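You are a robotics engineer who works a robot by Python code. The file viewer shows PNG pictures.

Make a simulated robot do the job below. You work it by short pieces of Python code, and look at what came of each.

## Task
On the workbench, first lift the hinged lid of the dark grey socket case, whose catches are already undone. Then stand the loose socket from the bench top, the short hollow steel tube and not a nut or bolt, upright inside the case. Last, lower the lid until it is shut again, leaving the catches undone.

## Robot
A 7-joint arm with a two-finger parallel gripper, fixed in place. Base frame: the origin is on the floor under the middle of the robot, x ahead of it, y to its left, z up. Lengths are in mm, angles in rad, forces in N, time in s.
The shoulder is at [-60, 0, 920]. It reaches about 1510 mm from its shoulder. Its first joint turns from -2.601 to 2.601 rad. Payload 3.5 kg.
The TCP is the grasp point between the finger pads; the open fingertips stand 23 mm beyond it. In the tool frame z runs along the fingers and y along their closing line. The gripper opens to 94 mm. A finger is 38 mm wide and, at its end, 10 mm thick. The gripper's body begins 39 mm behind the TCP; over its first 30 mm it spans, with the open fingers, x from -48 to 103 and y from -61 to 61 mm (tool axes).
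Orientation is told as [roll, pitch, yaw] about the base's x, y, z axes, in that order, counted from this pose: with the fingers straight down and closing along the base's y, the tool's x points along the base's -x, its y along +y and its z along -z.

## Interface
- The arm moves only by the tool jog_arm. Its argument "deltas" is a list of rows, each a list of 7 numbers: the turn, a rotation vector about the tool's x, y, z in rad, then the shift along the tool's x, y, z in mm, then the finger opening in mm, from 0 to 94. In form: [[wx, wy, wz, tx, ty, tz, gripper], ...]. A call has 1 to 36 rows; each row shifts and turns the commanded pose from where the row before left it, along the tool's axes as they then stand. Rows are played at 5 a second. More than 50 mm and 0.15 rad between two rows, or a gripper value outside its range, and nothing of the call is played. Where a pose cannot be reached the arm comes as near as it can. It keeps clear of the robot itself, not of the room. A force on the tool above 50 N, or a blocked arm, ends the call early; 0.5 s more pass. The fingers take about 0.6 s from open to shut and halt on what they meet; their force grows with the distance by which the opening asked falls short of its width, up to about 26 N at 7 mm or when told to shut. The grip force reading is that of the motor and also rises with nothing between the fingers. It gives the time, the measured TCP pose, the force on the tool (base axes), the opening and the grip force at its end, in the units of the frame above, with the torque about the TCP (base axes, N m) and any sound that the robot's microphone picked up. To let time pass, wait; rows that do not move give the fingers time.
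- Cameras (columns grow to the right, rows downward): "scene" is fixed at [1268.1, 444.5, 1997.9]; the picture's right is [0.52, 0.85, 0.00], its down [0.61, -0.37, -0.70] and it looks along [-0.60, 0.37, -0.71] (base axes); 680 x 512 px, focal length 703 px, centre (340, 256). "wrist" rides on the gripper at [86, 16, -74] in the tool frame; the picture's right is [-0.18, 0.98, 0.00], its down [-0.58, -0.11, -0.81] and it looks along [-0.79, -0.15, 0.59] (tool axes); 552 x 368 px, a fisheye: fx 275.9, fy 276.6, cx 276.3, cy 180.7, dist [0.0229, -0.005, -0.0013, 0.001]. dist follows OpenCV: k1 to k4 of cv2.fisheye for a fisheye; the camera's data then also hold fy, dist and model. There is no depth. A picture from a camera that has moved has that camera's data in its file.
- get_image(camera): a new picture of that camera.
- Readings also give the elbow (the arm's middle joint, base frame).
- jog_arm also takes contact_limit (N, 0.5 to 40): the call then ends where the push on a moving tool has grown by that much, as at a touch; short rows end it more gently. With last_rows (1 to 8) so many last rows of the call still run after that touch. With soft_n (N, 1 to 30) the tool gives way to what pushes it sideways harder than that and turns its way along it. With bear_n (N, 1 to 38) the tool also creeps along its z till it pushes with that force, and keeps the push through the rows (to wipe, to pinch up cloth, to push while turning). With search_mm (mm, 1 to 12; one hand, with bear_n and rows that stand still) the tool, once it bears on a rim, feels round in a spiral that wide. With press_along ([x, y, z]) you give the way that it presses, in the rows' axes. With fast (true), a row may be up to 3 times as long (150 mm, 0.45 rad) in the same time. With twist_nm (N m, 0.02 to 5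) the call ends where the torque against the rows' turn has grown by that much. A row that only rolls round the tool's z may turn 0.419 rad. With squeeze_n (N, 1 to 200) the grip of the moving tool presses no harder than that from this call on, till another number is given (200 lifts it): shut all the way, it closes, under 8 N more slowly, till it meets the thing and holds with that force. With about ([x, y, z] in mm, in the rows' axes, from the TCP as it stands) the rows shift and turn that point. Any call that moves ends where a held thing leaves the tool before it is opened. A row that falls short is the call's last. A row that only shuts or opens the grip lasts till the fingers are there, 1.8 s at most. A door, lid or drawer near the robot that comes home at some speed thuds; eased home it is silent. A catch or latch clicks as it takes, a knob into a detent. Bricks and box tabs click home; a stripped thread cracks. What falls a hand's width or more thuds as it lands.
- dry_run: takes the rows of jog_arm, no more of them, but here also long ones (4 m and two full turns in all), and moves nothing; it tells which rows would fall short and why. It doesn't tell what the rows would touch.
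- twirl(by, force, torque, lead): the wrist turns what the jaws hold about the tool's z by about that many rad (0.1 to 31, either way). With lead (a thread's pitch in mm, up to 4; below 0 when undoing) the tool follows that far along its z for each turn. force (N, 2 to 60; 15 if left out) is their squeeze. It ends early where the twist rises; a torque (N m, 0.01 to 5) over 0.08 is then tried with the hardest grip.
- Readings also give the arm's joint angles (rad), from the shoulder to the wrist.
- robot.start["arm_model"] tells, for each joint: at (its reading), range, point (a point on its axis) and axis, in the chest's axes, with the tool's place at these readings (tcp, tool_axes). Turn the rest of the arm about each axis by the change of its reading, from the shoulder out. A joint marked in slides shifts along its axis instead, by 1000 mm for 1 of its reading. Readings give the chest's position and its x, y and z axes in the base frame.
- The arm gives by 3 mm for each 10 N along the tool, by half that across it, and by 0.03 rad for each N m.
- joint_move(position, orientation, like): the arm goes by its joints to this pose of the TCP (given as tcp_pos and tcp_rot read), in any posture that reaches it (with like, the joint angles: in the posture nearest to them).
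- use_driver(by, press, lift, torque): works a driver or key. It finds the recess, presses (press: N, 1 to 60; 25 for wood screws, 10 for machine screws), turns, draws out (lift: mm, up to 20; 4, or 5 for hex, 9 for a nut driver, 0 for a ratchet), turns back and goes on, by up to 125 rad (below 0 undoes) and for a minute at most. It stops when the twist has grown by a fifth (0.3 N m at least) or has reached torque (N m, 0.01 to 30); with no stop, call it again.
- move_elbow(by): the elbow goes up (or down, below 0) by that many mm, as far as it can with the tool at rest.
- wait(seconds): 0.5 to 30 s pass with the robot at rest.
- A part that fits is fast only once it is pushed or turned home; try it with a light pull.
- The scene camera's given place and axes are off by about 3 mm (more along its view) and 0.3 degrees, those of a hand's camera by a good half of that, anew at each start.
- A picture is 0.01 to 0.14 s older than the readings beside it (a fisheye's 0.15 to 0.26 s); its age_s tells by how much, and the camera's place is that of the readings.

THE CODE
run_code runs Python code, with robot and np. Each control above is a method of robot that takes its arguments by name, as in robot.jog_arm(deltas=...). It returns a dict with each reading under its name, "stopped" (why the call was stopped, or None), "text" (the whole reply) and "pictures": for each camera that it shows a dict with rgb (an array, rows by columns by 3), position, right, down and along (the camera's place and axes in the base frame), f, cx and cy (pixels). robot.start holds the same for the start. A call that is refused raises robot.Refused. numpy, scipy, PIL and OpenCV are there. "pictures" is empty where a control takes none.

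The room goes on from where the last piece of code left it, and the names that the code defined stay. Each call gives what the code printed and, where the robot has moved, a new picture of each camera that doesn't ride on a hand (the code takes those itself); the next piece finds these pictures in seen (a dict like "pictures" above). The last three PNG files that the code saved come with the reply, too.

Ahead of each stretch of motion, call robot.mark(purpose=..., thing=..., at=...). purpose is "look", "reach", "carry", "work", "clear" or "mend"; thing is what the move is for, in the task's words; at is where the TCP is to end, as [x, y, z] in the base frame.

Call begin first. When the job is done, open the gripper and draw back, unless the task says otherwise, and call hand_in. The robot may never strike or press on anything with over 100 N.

Request:
begin()

```text
The code runs in /workdir/runs/start0.
time: 0.0
tcp_pos: [975.5, 48.8, 1071.9]
tcp_rot: [-0.001, 0.0, 0.001]
force: [0.1, 0.5, 0.2]
wrist_torque: [0.0, 0.0, 0.01]
gripper_width: 94.0
grasp_force: 0.1
joint angles: [-0.047, 1.874, 0.229, 0.318, 0.0, -1.874, 0.047]
elbow: [881.9, 46.0, 1216.8]
chest position: [-61.1, -0.2, 919.3]
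chest axes: [[1.0, 0.0, 0.0001], [0.0, 1.0, -0.0003], [-0.0001, 0.0003, 1.0]]
at 0 s; pictures: scene
```

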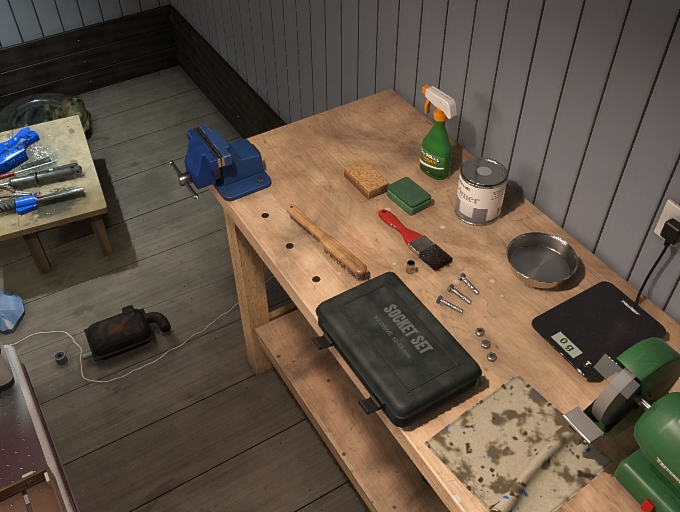

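```python
from PIL import Image
import cv2
print(robot.start.keys())
print(robot.start['arm_model'])
s=robot.get_image(camera='scene'); w=robot.get_image(camera='wrist')
S=s['pictures']['scene']; W=w['pictures']['wrist']
for P in (S,W):
    print({k:v for k,v in P.items() if k!='rgb'})
Image.fromarray(S['rgb']).crop((280,200,560,450)).resize((1400,1250),Image.LANCZOS).save('s.png')
Image.fromarray(W['rgb']).resize((1104,736),Image.LANCZOS).save('w.png')
```

```text
dict_keys(['stopped', 'text', 'time', 'tcp_pos', 'tcp_rot', 'force', 'wrist_torque', 'gripper_width', 'grasp_force', 'joint angles', 'elbow', 'chest position', 'chest axes', 'pictures', 'arm_model'])
{'at': [-0.04643, 1.87413, 0.22794, 0.31782, -0.00017, -1.87413, 0.04643], 'range': [[-2.56563, 2.56563], [0.66323, 2.40855], [0.0, 0.40143], [0.0, 0.40143], [-2.86234, 2.86234], [-2.00713, 2.00713], [-3.00197, 3.00197]], 'point': [[0.1, -0.2, -129.1], [0.1, -0.3, 0.9], [617.8, 28.4, 194.5], [939.9, 43.4, 295.4], [939.9, 43.4, 295.4], [1035.3, 47.8, 325.2], [1035.3, 47.8, 260.2]], 'axis': [[-0.0001, 0.0003, -1.0], [0.0465, -0.9989, -0.0003], [0.9533, 0.0443, 0.2987], [0.9533, 0.0443, 0.2987], [0.9533, 0.0443, 0.2987], [0.0465, -0.9989, -0.0002], [0.0, 0.0002, -1.0]], 'slides': [False, False, True, True, False, False, False], 'tcp': [1035.3, 47.9, 153.2], 'tool_axes': [[-1.0, 0.0, 0.0], [0.0, 1.0, 0.0002], [0.0, 0.0002, -1.0]]}
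{'position': array([1268.1,  444.5, 1997.9]), 'right': array([0.5219, 0.853 , 0.    ]), 'down': array([ 0.609 , -0.3726, -0.7002]), 'along': array([-0.5973,  0.3654, -0.714 ]), 'f': 703.4, 'cx': 340.0, 'cy': 256.0, 'age_s': 0.028}
{'position': array([ 888.8,   65.2, 1145. ]), 'right': array([ 1.834e-01,  9.830e-01, -5.000e-04]), 'down': array([ 0.5816, -0.1081,  0.8063]), 'along': array([ 0.7925, -0.1481, -0.5916]), 'f': 275.9, 'cx': 276.3, 'cy': 180.7, 'fy': 276.6, 'dist': array([ 0.0229, -0.005 , -0.0013,  0.001 ]), 'model': 'fisheye', 'age_s': 0.227}
at 0 s; pictures: s.png, w.png
```

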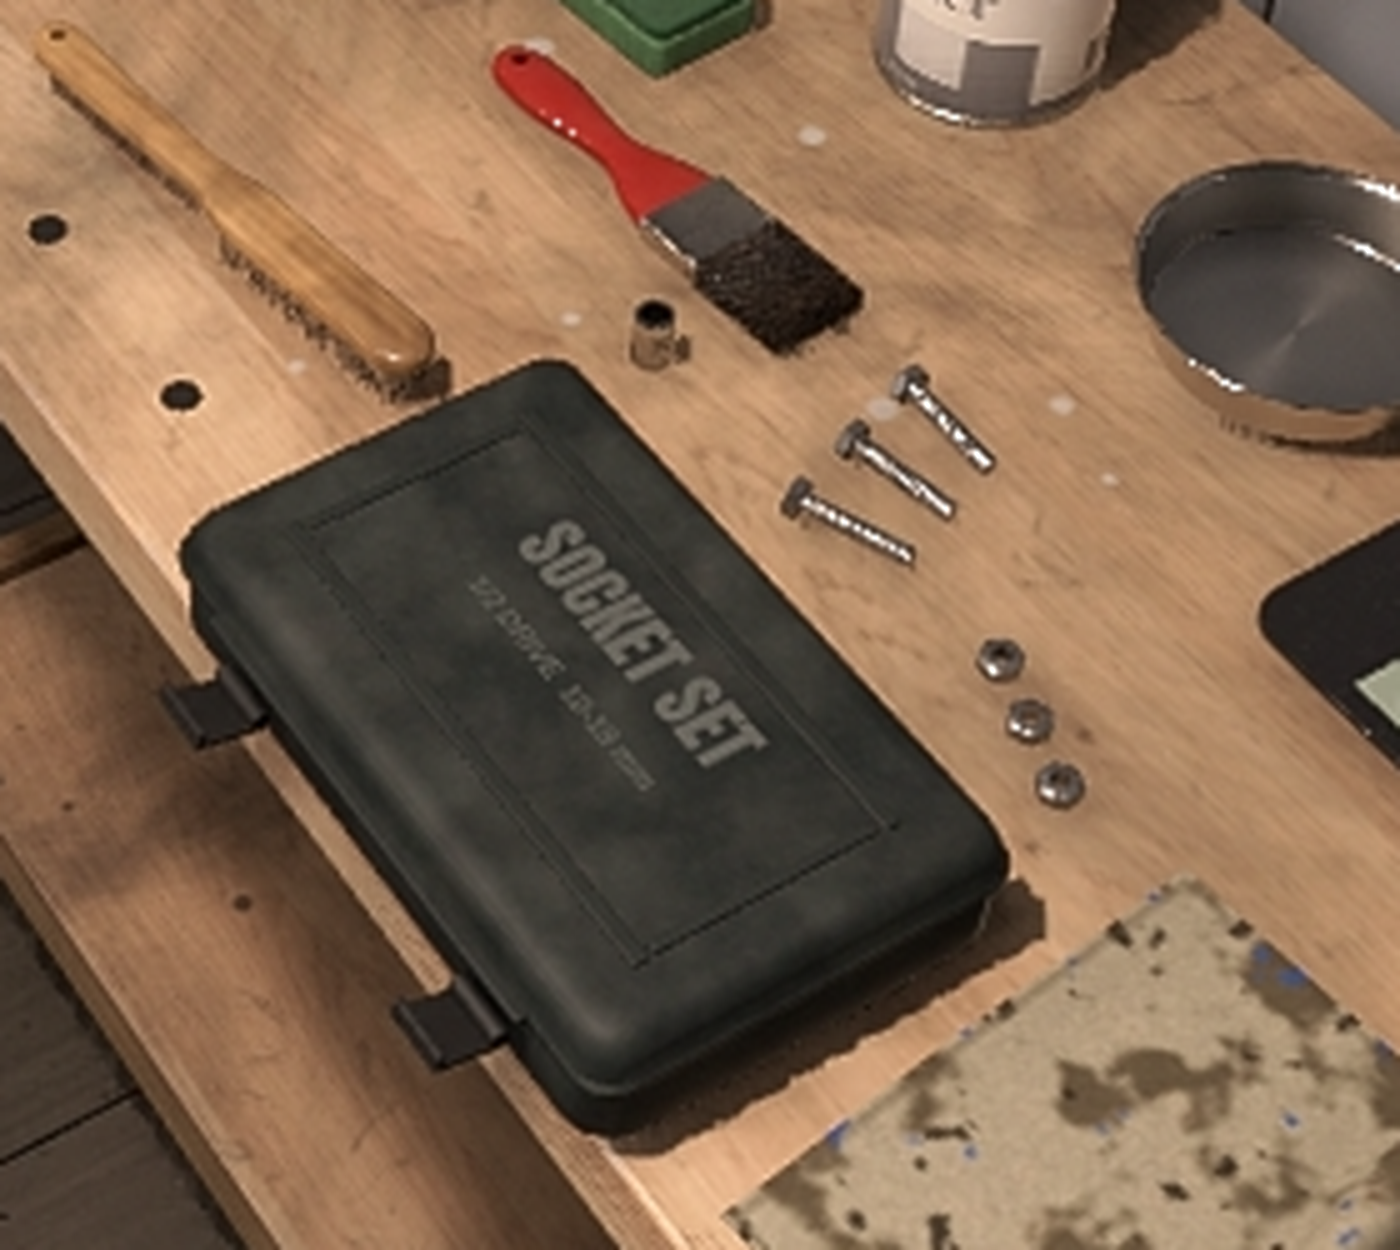

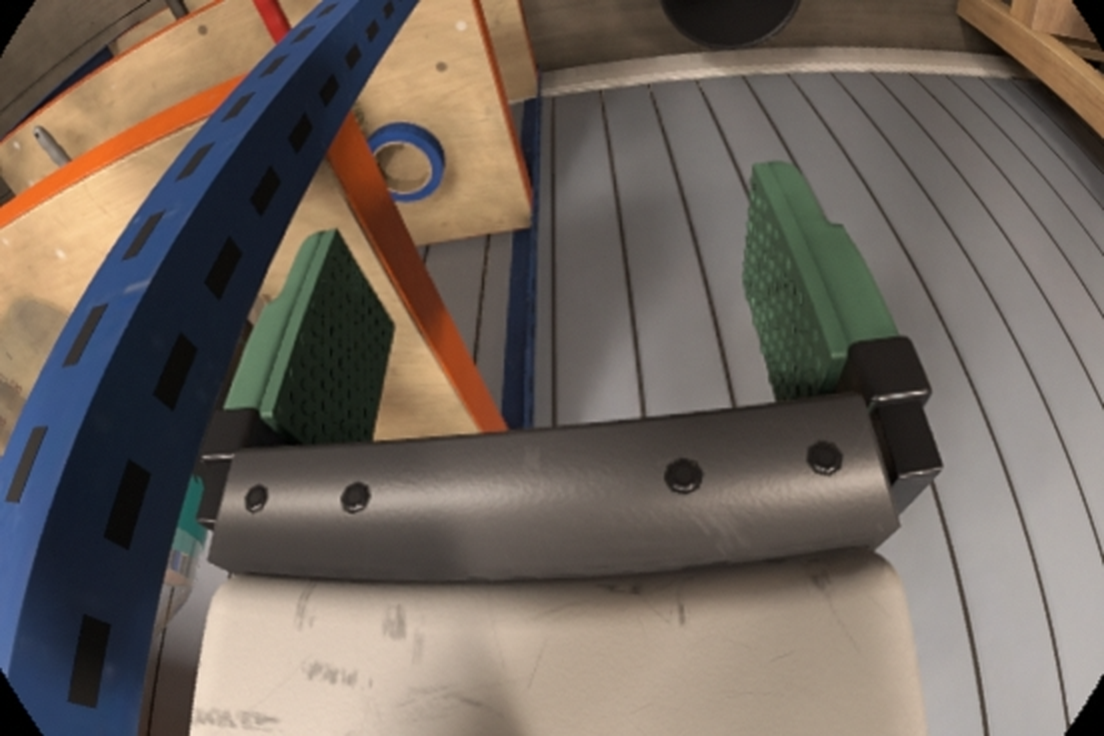

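```python
from scipy.spatial.transform import Rotation as Rot
np.set_printoptions(precision=3,suppress=True,linewidth=150)
def ray(P,u,v):
    if P.get('model')=='fisheye':
        K=np.array([[P['f'],0,P['cx']],[0,P['fy'],P['cy']],[0,0,1]])
        xd=(u-P['cx'])/P['f']; yd=(v-P['cy'])/P['fy']; td=np.hypot(xd,yd); t=td; k=P['dist']
        for _ in range(20): t=td/(1+k[0]*t**2+k[1]*t**4+k[2]*t**6+k[3]*t**8)
        d=np.sin(t)*(xd*P['right']+yd*P['down'])/max(td,1e-9)+np.cos(t)*P['along']
    else:
        d=P['along']+P['right']*(u-P['cx'])/P['f']+P['down']*(v-P['cy'])/P['f']
    return d/np.linalg.norm(d)
def onz(P,u,v,z):
    d=ray(P,u,v); return P['position']+d*(z-P['position'][2])/d[2]
def proj(P,X):
    d=np.asarray(X,float)-P['position']; x,y,z=d@P['right'],d@P['down'],d@P['along']
    if P.get('model')=='fisheye':
        r=np.hypot(x,y); t=np.arctan2(r,z); k=P['dist']; td=t*(1+k[0]*t**2+k[1]*t**4+k[2]*t**6+k[3]*t**8)
        return np.stack([P['cx']+P['f']*td*x/r,P['cy']+P['fy']*td*y/r],-1)
    return np.stack([P['cx']+P['f']*x/z,P['cy']+P['f']*y/z],-1)
def tri(obs):
    A=np.zeros((3,3));b=np.zeros(3)
    for P,u,v in obs:
        d=ray(P,u,v);M=np.eye(3)-np.outer(d,d);A+=M;b+=M@P['position']
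    X=np.linalg.solve(A,b); return X,[np.round(proj(P,X)-[u,v],1) for P,u,v in obs]
def zoom(P,box,sc,name,gamma=1.0,grid=10):
    im=P['rgb'] if isinstance(P,dict) else P
    im=(255*(im/255.)**gamma).astype(np.uint8)
    x0,y0,x1,y1=box
    z=np.array(Image.fromarray(im).crop(box).resize(((x1-x0)*sc,(y1-y0)*sc),Image.BICUBIC))
    for u in range((x0//grid+1)*grid,x1,grid):
        X=int((u-x0+.5)*sc); cv2.line(z,(X,0),(X,8),(0,255,255),1); cv2.putText(z,str(u),(X-12,20),0,0.4,(0,255,255),1)
    for v in range((y0//grid+1)*grid,y1,grid):
        Y=int((v-y0+.5)*sc); cv2.line(z,(0,Y),(8,Y),(0,255,255),1); cv2.putText(z,str(v),(10,Y+4),0,0.4,(0,255,255),1)
    Image.fromarray(z).save(name); return z
def avg(cam,n=8):
    Ps=[robot.get_image(camera=cam)['pictures'][cam] for _ in range(n)]
    P=dict(Ps[-1]); P['rgb']=np.mean([p['rgb'] for p in Ps],0).round().astype(np.uint8); return P
S0=avg('scene',4)
print(np.abs(S0['rgb'].astype(int)-S['rgb']).mean())
print('leg foot',onz(S0,254,374,0))
print('floor/wall',onz(S0,180,66,0),onz(S0,240,132,0))
for z in (750,800,850,900):
    print(z,'corner',onz(S0,391,89,z),'front',onz(S0,230,208,z),onz(S0,466,511,z),'sock',onz(S0,410,271,z),'case',onz(S0,317,311,z+50),onz(S0,402,419,z+50))
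zoom(S0,(300,260,500,440),7,'s.png',0.55)
zoom(S0,(160,100,360,400),4,'s2.png',0.7,20)
```

```text
0.6481387867647059
leg foot [-74.975 921.718   0.   ]
floor/wall [-2083.59   1479.933     0.   ] [-1366.796  1492.62      0.   ]
750 corner [-335.853 1619.382  750.   ] front [-81.428 926.697 750.   ] [903.165 938.483 750.   ] sock [ 356.696 1201.771  750.   ] case [384.97  925.022 800.   ] [707.367 928.772 800.   ]
800 corner [-271.587 1572.308  800.   ] front [-27.356 907.377 800.   ] [917.787 918.691 800.   ] sock [ 393.214 1171.429  800.   ] case [421.832 904.965 850.   ] [730.772 908.559 850.   ]
850 corner [-207.321 1525.233  850.   ] front [ 26.716 888.056 850.   ] [932.409 898.898 850.   ] sock [ 429.731 1141.087  850.   ] case [458.694 884.909 900.   ] [754.177 888.346 900.   ]
900 corner [-143.054 1478.159  900.   ] front [ 80.788 868.736 900.   ] [947.031 879.106 900.   ] sock [ 466.249 1110.745  900.   ] case [495.555 864.852 950.   ] [777.582 868.132 950.   ]
at 0 s; pictures: s.png, s2.png
```

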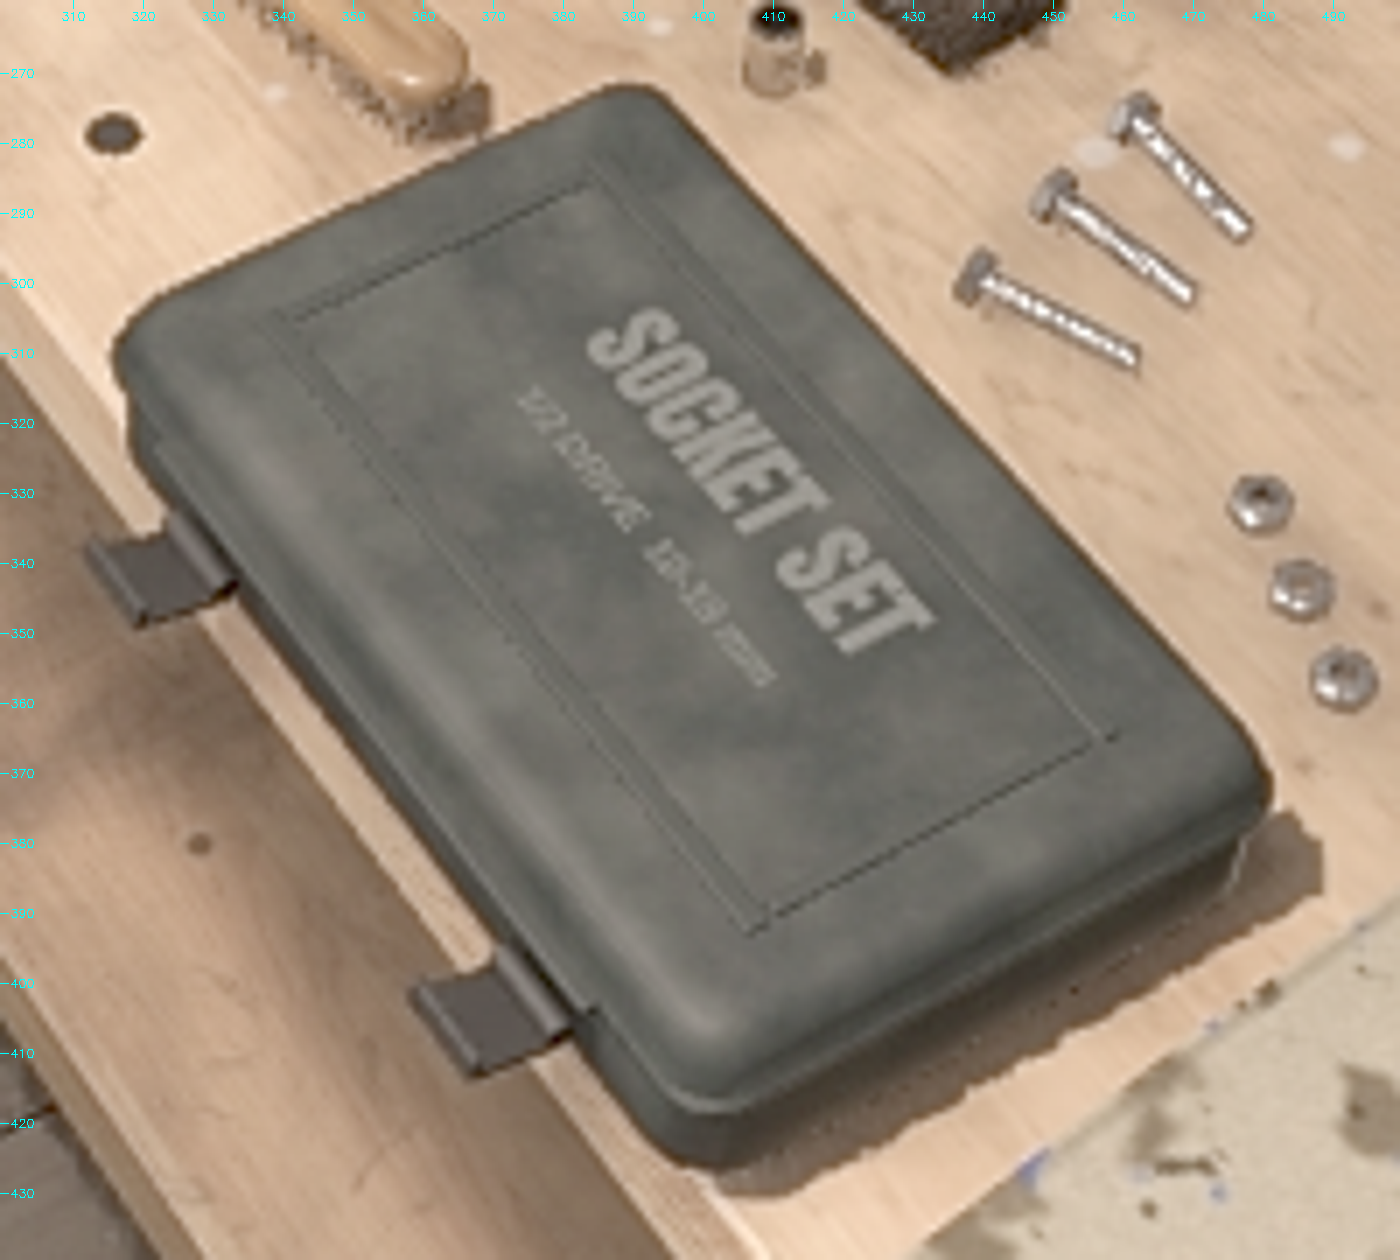

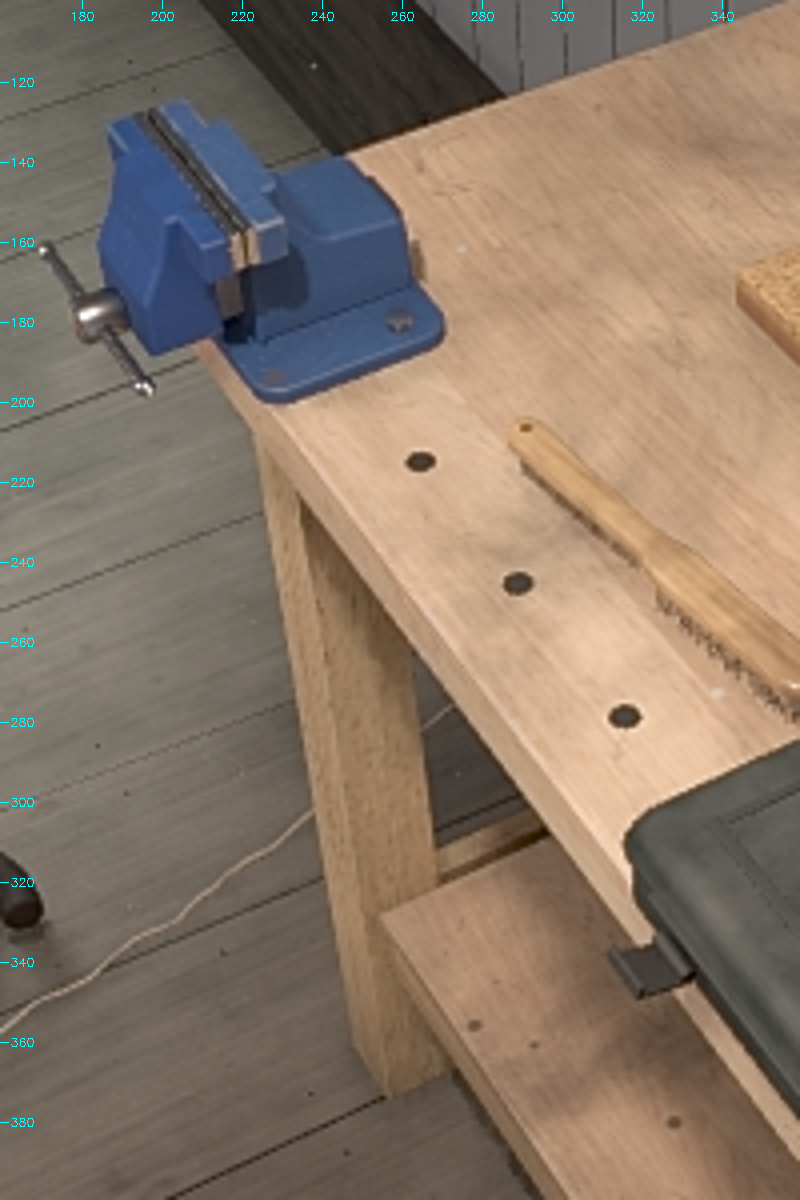

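```python
from scipy.spatial.transform import Slerp
R0=np.diag([-1.,1,-1])
def RR(r,p=0,y=0): return Rot.from_euler('xyz',[r,p,y]).as_matrix()@R0
def pose(r): return np.array(r['tcp_pos'],float),RR(*r['tcp_rot'])
last=robot.start
cmd=[*pose(last),94.]
def rows_of(poses,start=None):
    p,R,g=start or cmd; out=[]
    for q,Q,h in poses:
        out.append([*map(float,Rot.from_matrix(R.T@Q).as_rotvec()),*map(float,R.T@(q-p)),float(h)]); p,R=q,Q
    return out
def prof(n,ramp=3):
    v=np.array([min(1,(i+1)/(ramp+1),(n-i)/(ramp+1)) for i in range(n)]); return np.cumsum(v)/v.sum()
def line(q,Q,h,n,start=None,ramp=3):
    p,R,g=start or cmd; q=np.array(q,float); sl=Slerp([0,1],Rot.from_matrix([R,Q]))
    return [(p+(q-p)*s,sl(min(s,1)).as_matrix(),g+(h-g)*min(s,1)) for s in prof(n,ramp)]
def show(r):
    print({k:r[k] for k in ('stopped','time','tcp_pos','tcp_rot','force','wrist_torque','gripper_width','grasp_force','joint angles')})
def go(poses,**kw):
    global last,cmd
    r=robot.jog_arm(deltas=rows_of(poses),**kw); last=r
    if r['stopped']: cmd=[*pose(r),poses[-1][2]]
    else: cmd=list(poses[-1])
    print(r['text']); return r
P=line([630,765,940],RR(np.pi/2),60,22)
rw=np.array(rows_of(P)); print(np.linalg.norm(rw[:,3:6],axis=1).max(),np.linalg.norm(rw[:,:3],axis=1).max())
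d=robot.dry_run(deltas=rows_of(P)); print(d['text'])
print(onz(W,366,10,0),onz(W,500,15,300))
```

```text
42.42347844703112 0.08272613560763187
every row is in reach
[1313.015  365.374    0.   ] [1201.635  803.764  300.   ]
at 0 s; pictures: scene
```

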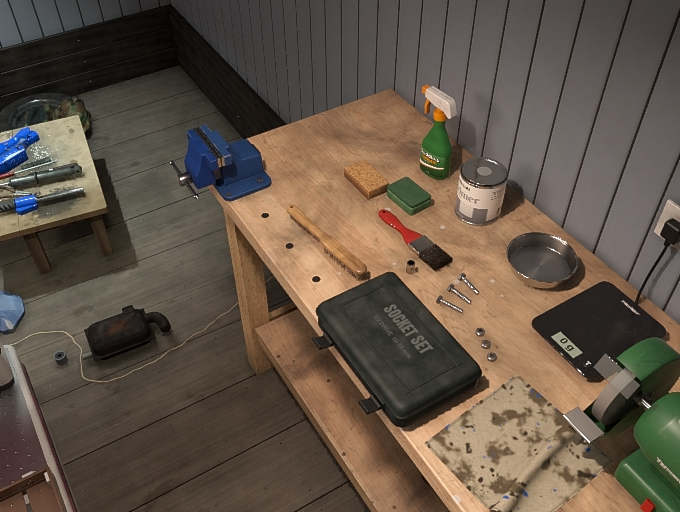

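```python
robot.mark(purpose='reach',thing='lid of the socket case',at=[630,765,940])
r=go(P)
W1=avg('wrist',4); S1=avg('scene',3)
print({k:v for k,v in W1.items() if k!='rgb'})
zoom(W1,(0,0,552,368),2,'w.png',0.7,40);
```

```text
time: 5.8
tcp_pos: [630.4, 764.7, 941.4]
tcp_rot: [1.569, 0.002, -0.004]
force: [-0.4, -0.4, 0.2]
wrist_torque: [-0.02, -0.01, 0.0]
gripper_width: 60.0
grasp_force: 0.1
joint angles: [-0.709, 1.597, 0.148, 0.22, 1.546, -0.857, 0.037]
elbow: [553.5, 526.4, 940.2]
joints allow a turn about the tool's z of: [2.967, -2.967]
chest position: [-60.7, 1.3, 920.0]
chest axes: [[1.0, 0.0, 0.0003], [0.0, 1.0, -0.0012], [-0.0003, 0.0012, 1.0]]
{'position': array([541.6, 690. , 957.7]), 'right': array([0.185, 0.002, 0.983]), 'down': array([ 0.578, -0.809, -0.108]), 'along': array([ 0.795,  0.588, -0.151]), 'f': 275.9, 'cx': 276.3, 'cy': 180.7, 'fy': 276.6, 'dist': array([ 0.023, -0.005, -0.001,  0.001]), 'model': 'fisheye', 'age_s': 0.237}
at 6 s; pictures: scene, w.png
```

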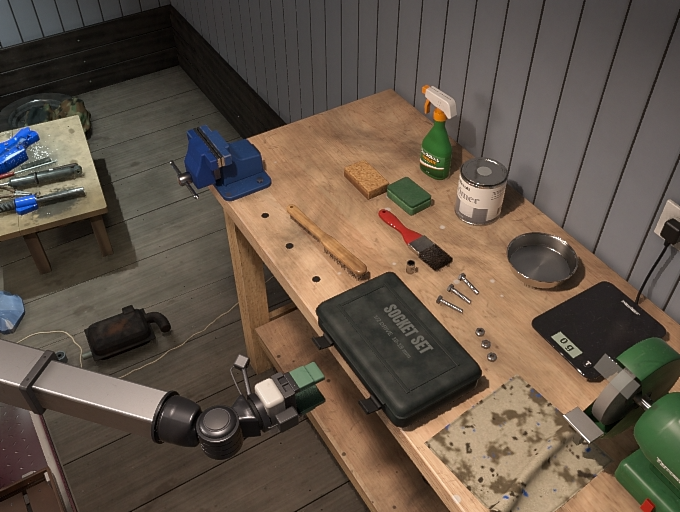

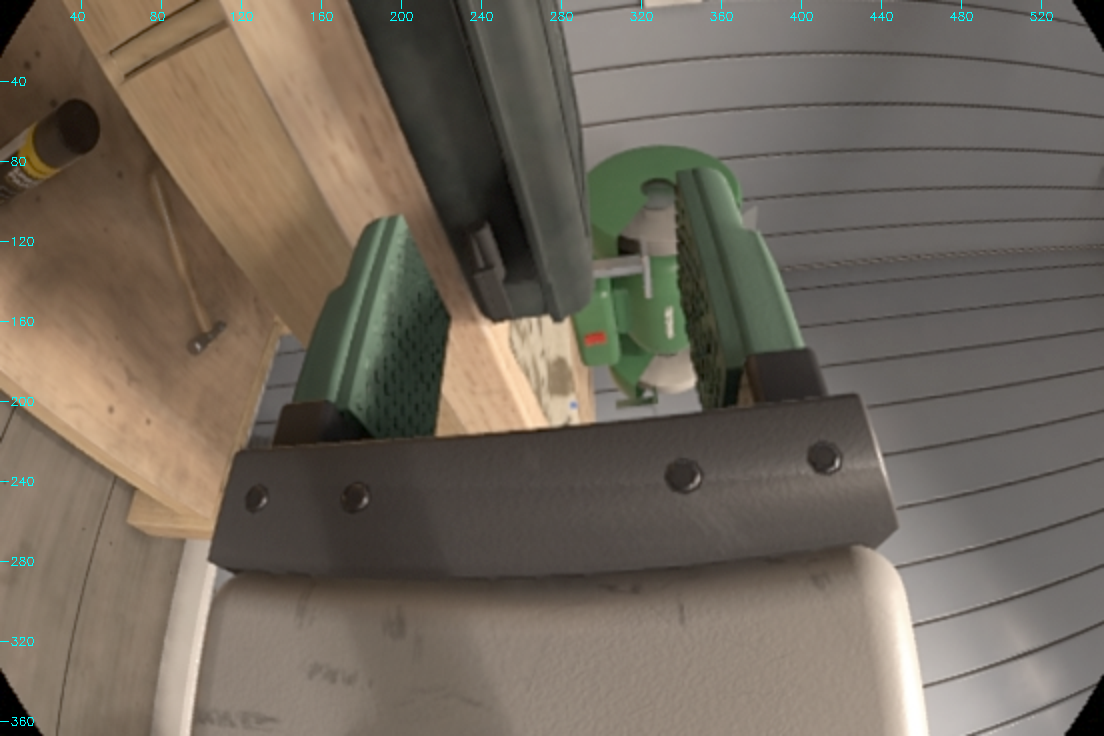

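```python
zoom(W1,(160,0,330,180),7,'w.png',0.5,10);
zoom(S1,(220,330,420,440),7,'s.png',0.6,10);
```

```text
at 6 s; pictures: w.png, s.png
```

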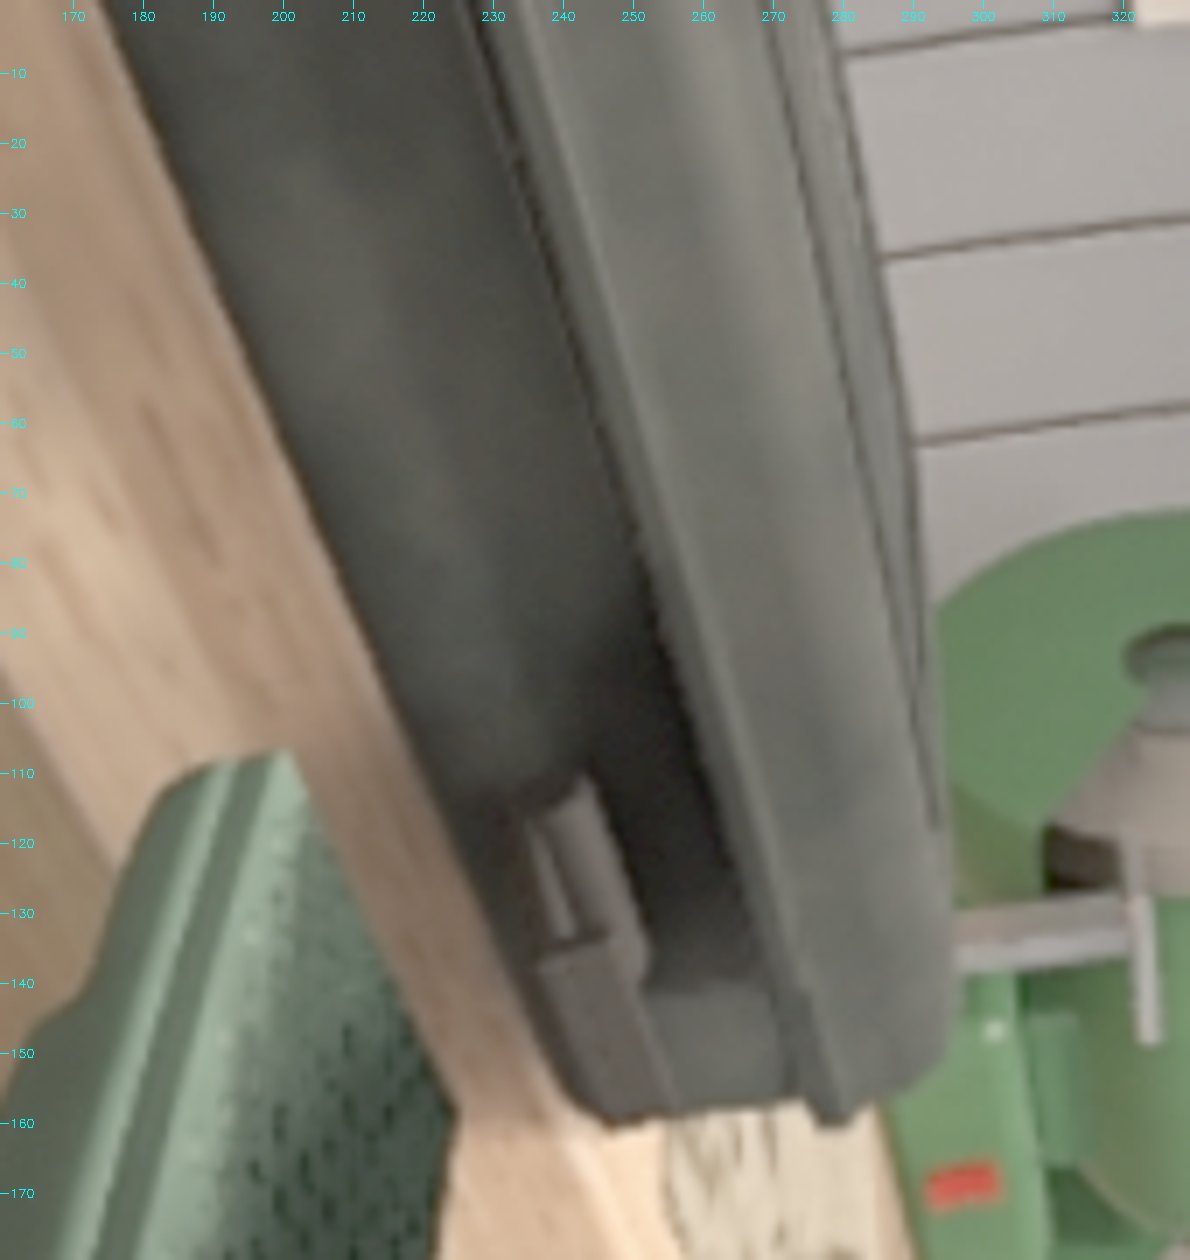

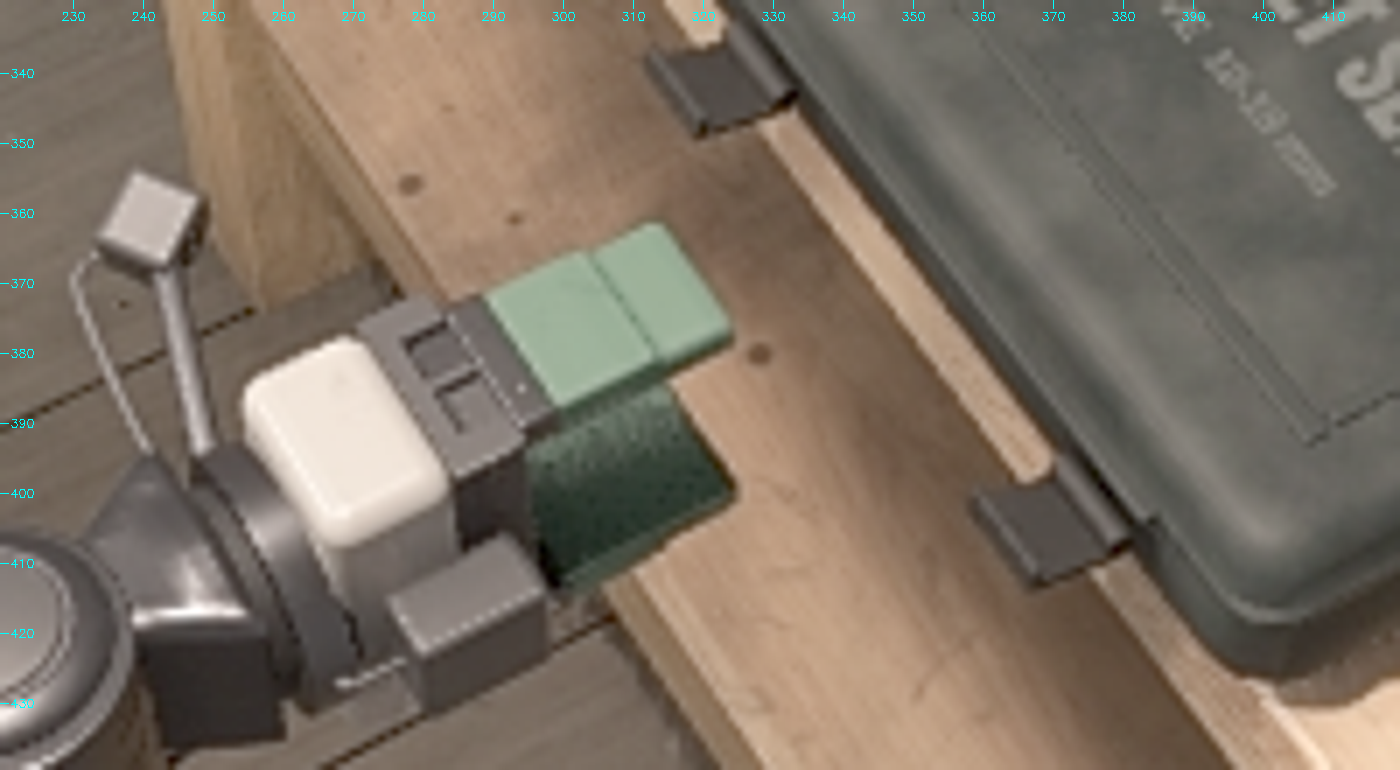

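```python
p,R=pose(last)
for loc in ([-19,40,23],[19,40,23],[-19,-30,23],[19,-30,23],[19,30,23],[-19,30,23]):
    print(loc,proj(S1,p+R@loc),proj(W1,p+R@loc))
print('lip end',tri([(S1,382,405.5),(W1,273,142)]))
print('catch tip R top',tri([(S1,367,411.5),(W1,256,159)]))
print('catch tip L top',tri([(S1,358.3,400.5),(W1,245,134.5)]))
print('groove corner',tri([(S1,406,393.5),(W1,293.5,119)]))
# lines parallel to x : intersect in the y-z plane
def yz(a,b):
    (P,u,v),(Q,s,t)=a,b; d=ray(P,u,v);e=ray(Q,s,t)
    k=np.linalg.solve(np.c_[d[1:],-e[1:]],(Q['position']-P['position'])[1:]); return P['position']+k[0]*d,Q['position']+k[1]*e
print('base bottom',yz((S1,350,368.5),(W1,200,61)))
print('lip top',yz((S1,350,364),(W1,251,60)))
```

```text
[-19, 40, 23] [322.676 375.425] [359.137 143.927]
[19, 40, 23] [311.846 360.091] [361.709  83.61 ]
[-19, -30, 23] [323.258 397.834] [230.058 159.452]
[19, -30, 23] [312.837 382.7  ] [205.026 106.286]
[19, 30, 23] [311.993 363.431] [338.875  85.819]
[-19, 30, 23] [322.762 378.738] [340.48  145.937]
lip end (array([721.74 , 866.526, 919.916]), [array([ 0.1, -0.5]), array([-0.4,  0.9])])
catch tip R top (array([712.468, 840.969, 907.663]), [array([ 0. , -0.1]), array([-0.1,  0.3])])
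catch tip L top (array([683.601, 841.18 , 905.812]), [array([ 0.1, -0.4]), array([-0.4,  1. ])])
groove corner (array([733.54 , 908.502, 939.208]), [array([ 0. , -0.3]), array([-0.2,  0.4])])
base bottom (array([603.044, 873.846, 882.464]), array([630.04 , 873.846, 882.464]))
lip top (array([618.116, 863.944, 922.166]), array([633.227, 863.944, 922.166]))
at 6 s; pictures: none, as the robot has not moved
```

```python
def fix(P):
    P=dict(P);P['cx']=341.4;P['cy']=257.1;return P
S0c=fix(S0);S1c=fix(S1)
print('lip end',tri([(S1c,382,405.5),(W1,273,142)]))
print('catch tip R top',tri([(S1c,367,411.5),(W1,256,159)]))
print('groove corner',tri([(S1c,406,393.5),(W1,293.5,119)]))
def ortho(P,z,x0,x1,y0,y1,sc,name,gamma=.55,step=20):
    xs=np.arange(x0,x1,1/sc);ys=np.arange(y1,y0,-1/sc);X,Y=np.meshgrid(xs,ys)
    uv=proj(P,np.stack([X,Y,np.full_like(X,z)],-1)).astype(np.float32)
    im=(255*(P['rgb']/255.)**gamma).astype(np.uint8)
    o=cv2.remap(im,uv[...,0],uv[...,1],cv2.INTER_CUBIC)
    ov=o.copy()
    for x in range(int(np.ceil(x0/step))*step,x1,step):
        c=int((x-x0)*sc);cv2.line(ov,(c,0),(c,o.shape[0]),(0,255,255),1);cv2.putText(o,str(x),(c+1,12),0,.4,(255,255,0),1)
    for y in range(int(np.ceil(y0/step))*step,y1,step):
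        c=int((y1-y)*sc);cv2.line(ov,(0,c),(o.shape[1],c),(0,255,255),1);cv2.putText(o,str(y),(1,c-2),0,.4,(255,255,0),1)
    Image.fromarray(cv2.addWeighted(o,.8,ov,.2,0)).save(name)
ortho(S0c,921,400,820,820,1180,3,'o1.png')
ortho(S0c,884,400,820,820,1180,3,'o2.png')
zoom(S0c,(380,240,440,290),18,'s.png',0.8,5);
```

```text
lip end (array([719.387, 864.888, 920.644]), [array([ 0. , -0.2]), array([-0.2,  0.4])])
catch tip R top (array([710.049, 839.345, 908.536]), [array([-0.1,  0.1]), array([ 0.1, -0.2])])
groove corner (array([731.305, 906.866, 939.782]), [array([-0.1,  0.2]), array([ 0.1, -0.2])])
at 6 s; pictures: o1.png, o2.png, s.png
```

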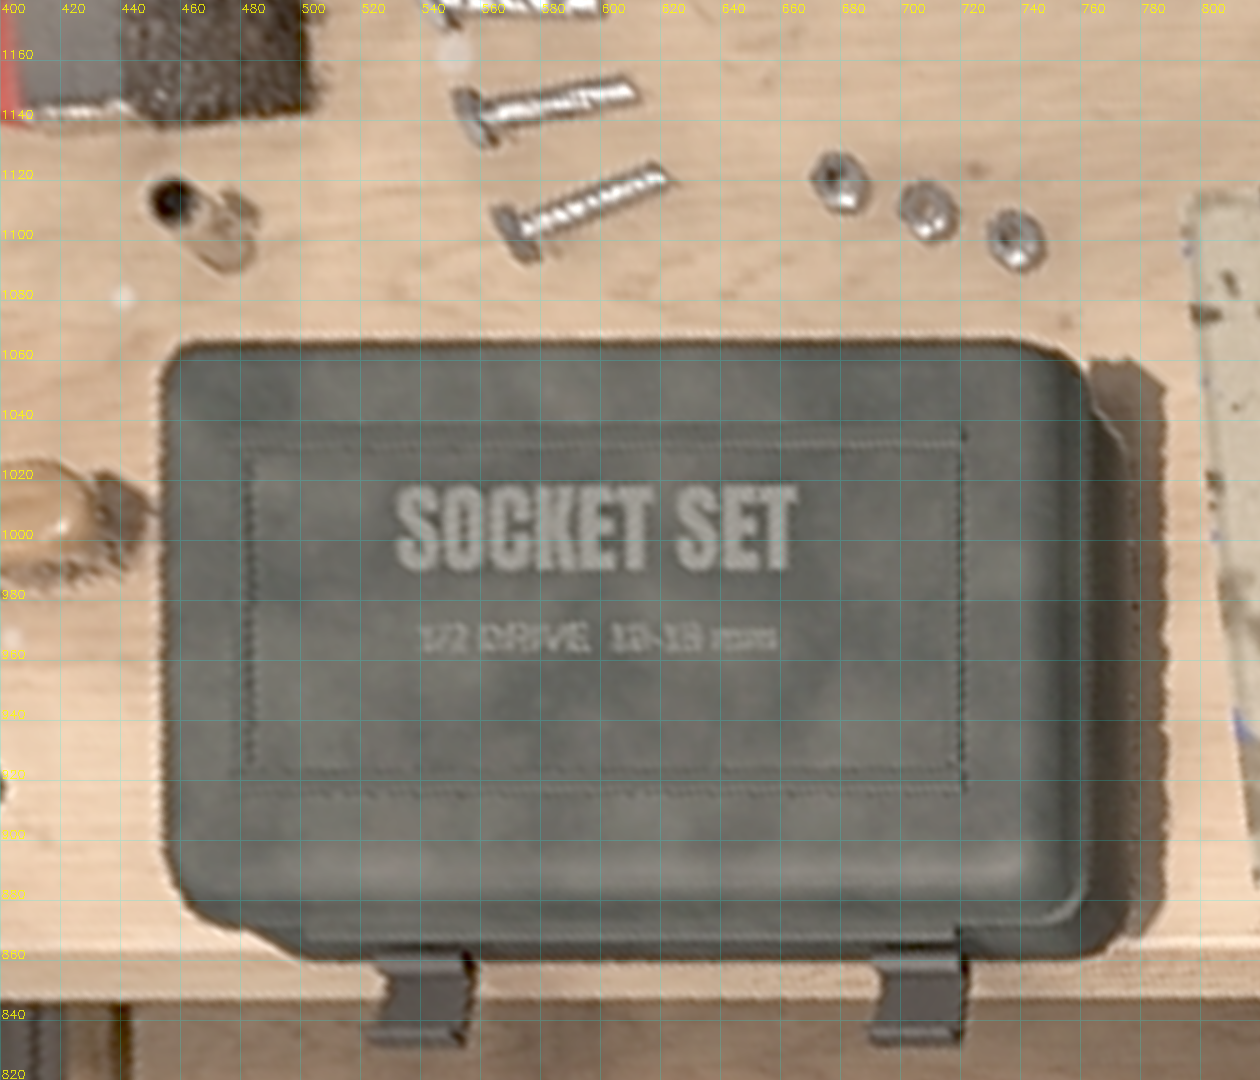

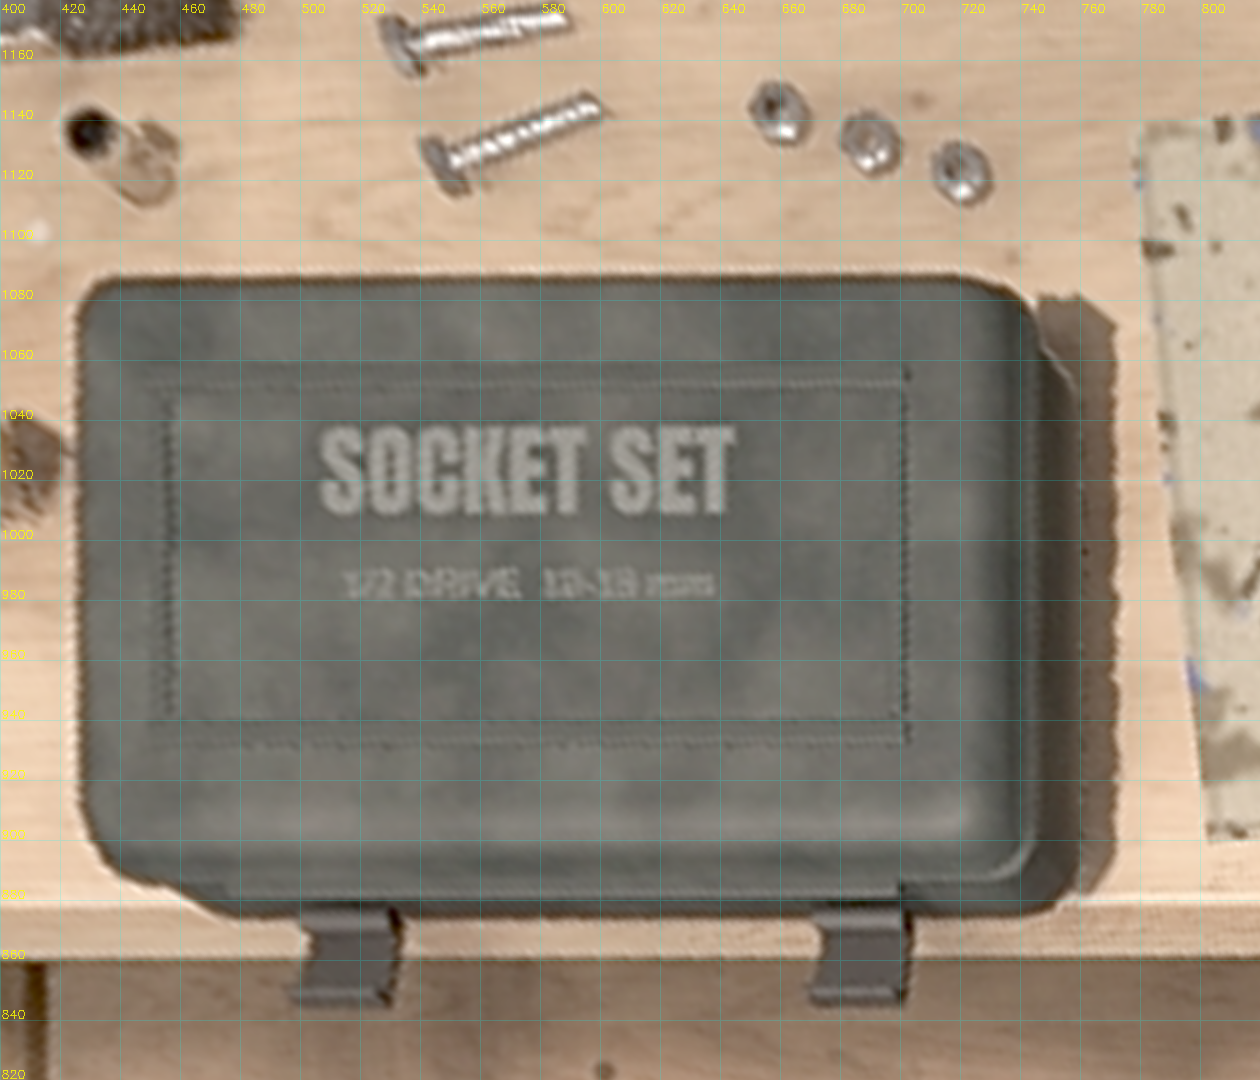

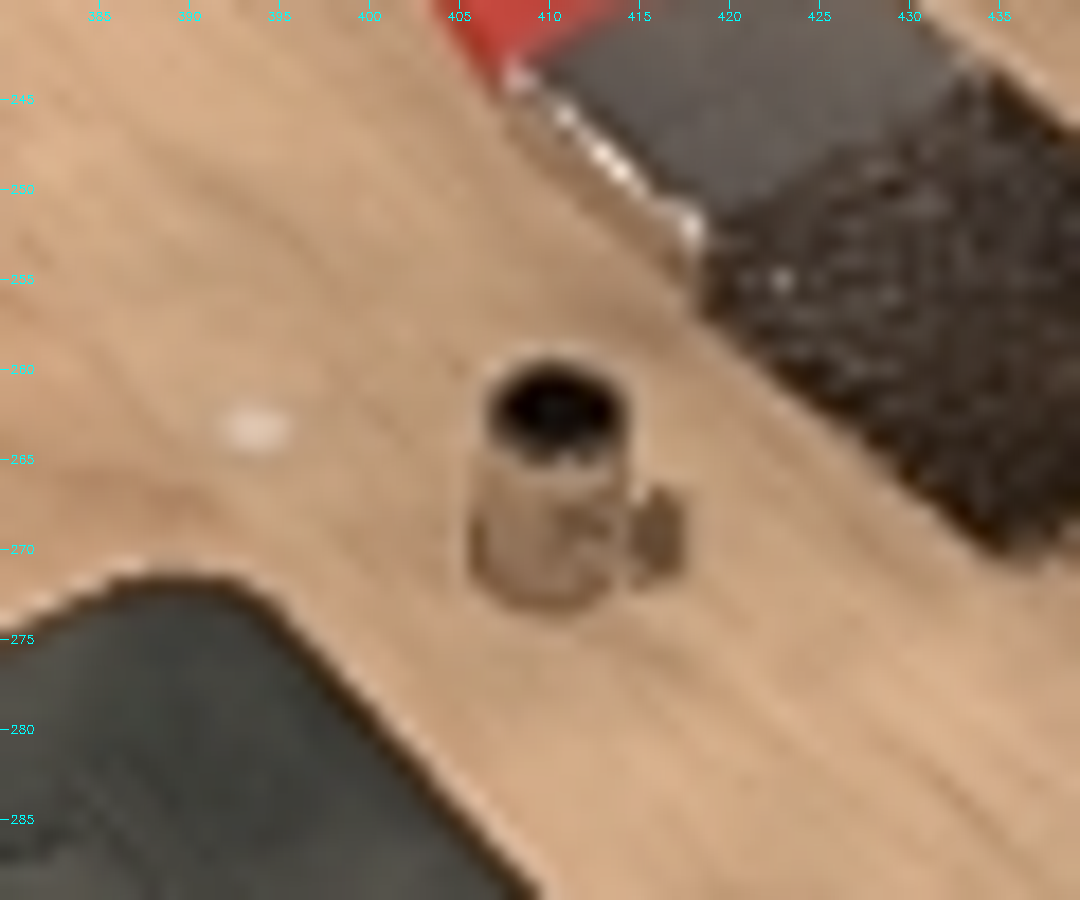

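```python
robot.mark(purpose='reach',thing='lid of the socket case',at=[612,833,931.5])
r=go(line([612,833,931.5],RR(np.pi/2),45,6,ramp=2))
W2=avg('wrist',4); S2=fix(avg('scene',3))
def overlay(P,box,sc,name,lines,gamma=.6,grid=20):
    z=zoom(P,box,sc,name,gamma,grid)
    for L,c in lines:
        uv=(proj(P,np.array(L))-box[:2]+.5)*sc
        for a in uv: cv2.circle(z,(int(a[0]),int(a[1])),1,c,-1)
    Image.fromarray(z).save(name)
def xl(y,z,x0=505,x1=719): return [[x,y,z] for x in np.linspace(x0,x1,60)]
L=[(xl(865,921),(255,0,0)),(xl(865,917),(255,255,0)),(xl(875,884),(0,0,255)),(xl(907,940,493,731),(255,0,255))]
overlay(W2,(100,0,400,230),4,'w.png',L)
overlay(W1,(100,0,400,230),4,'w1.png',L)
```

```text
time: 7.3
tcp_pos: [612.4, 831.6, 932.5]
tcp_rot: [1.569, 0.0, -0.004]
force: [0.8, -0.1, -0.2]
wrist_torque: [0.01, 0.01, -0.03]
gripper_width: 46.0
grasp_force: 0.0
joint angles: [-0.775, 1.585, 0.166, 0.236, 1.555, -0.792, 0.021]
elbow: [543.1, 590.6, 933.2]
joints allow a turn about the tool's z of: [2.967, -2.967]
chest position: [-60.7, 1.5, 920.0]
chest axes: [[1.0, -0.0001, 0.0003], [0.0001, 1.0, -0.0014], [-0.0003, 0.0014, 1.0]]
at 7 s; pictures: scene, w.png, w1.png
```

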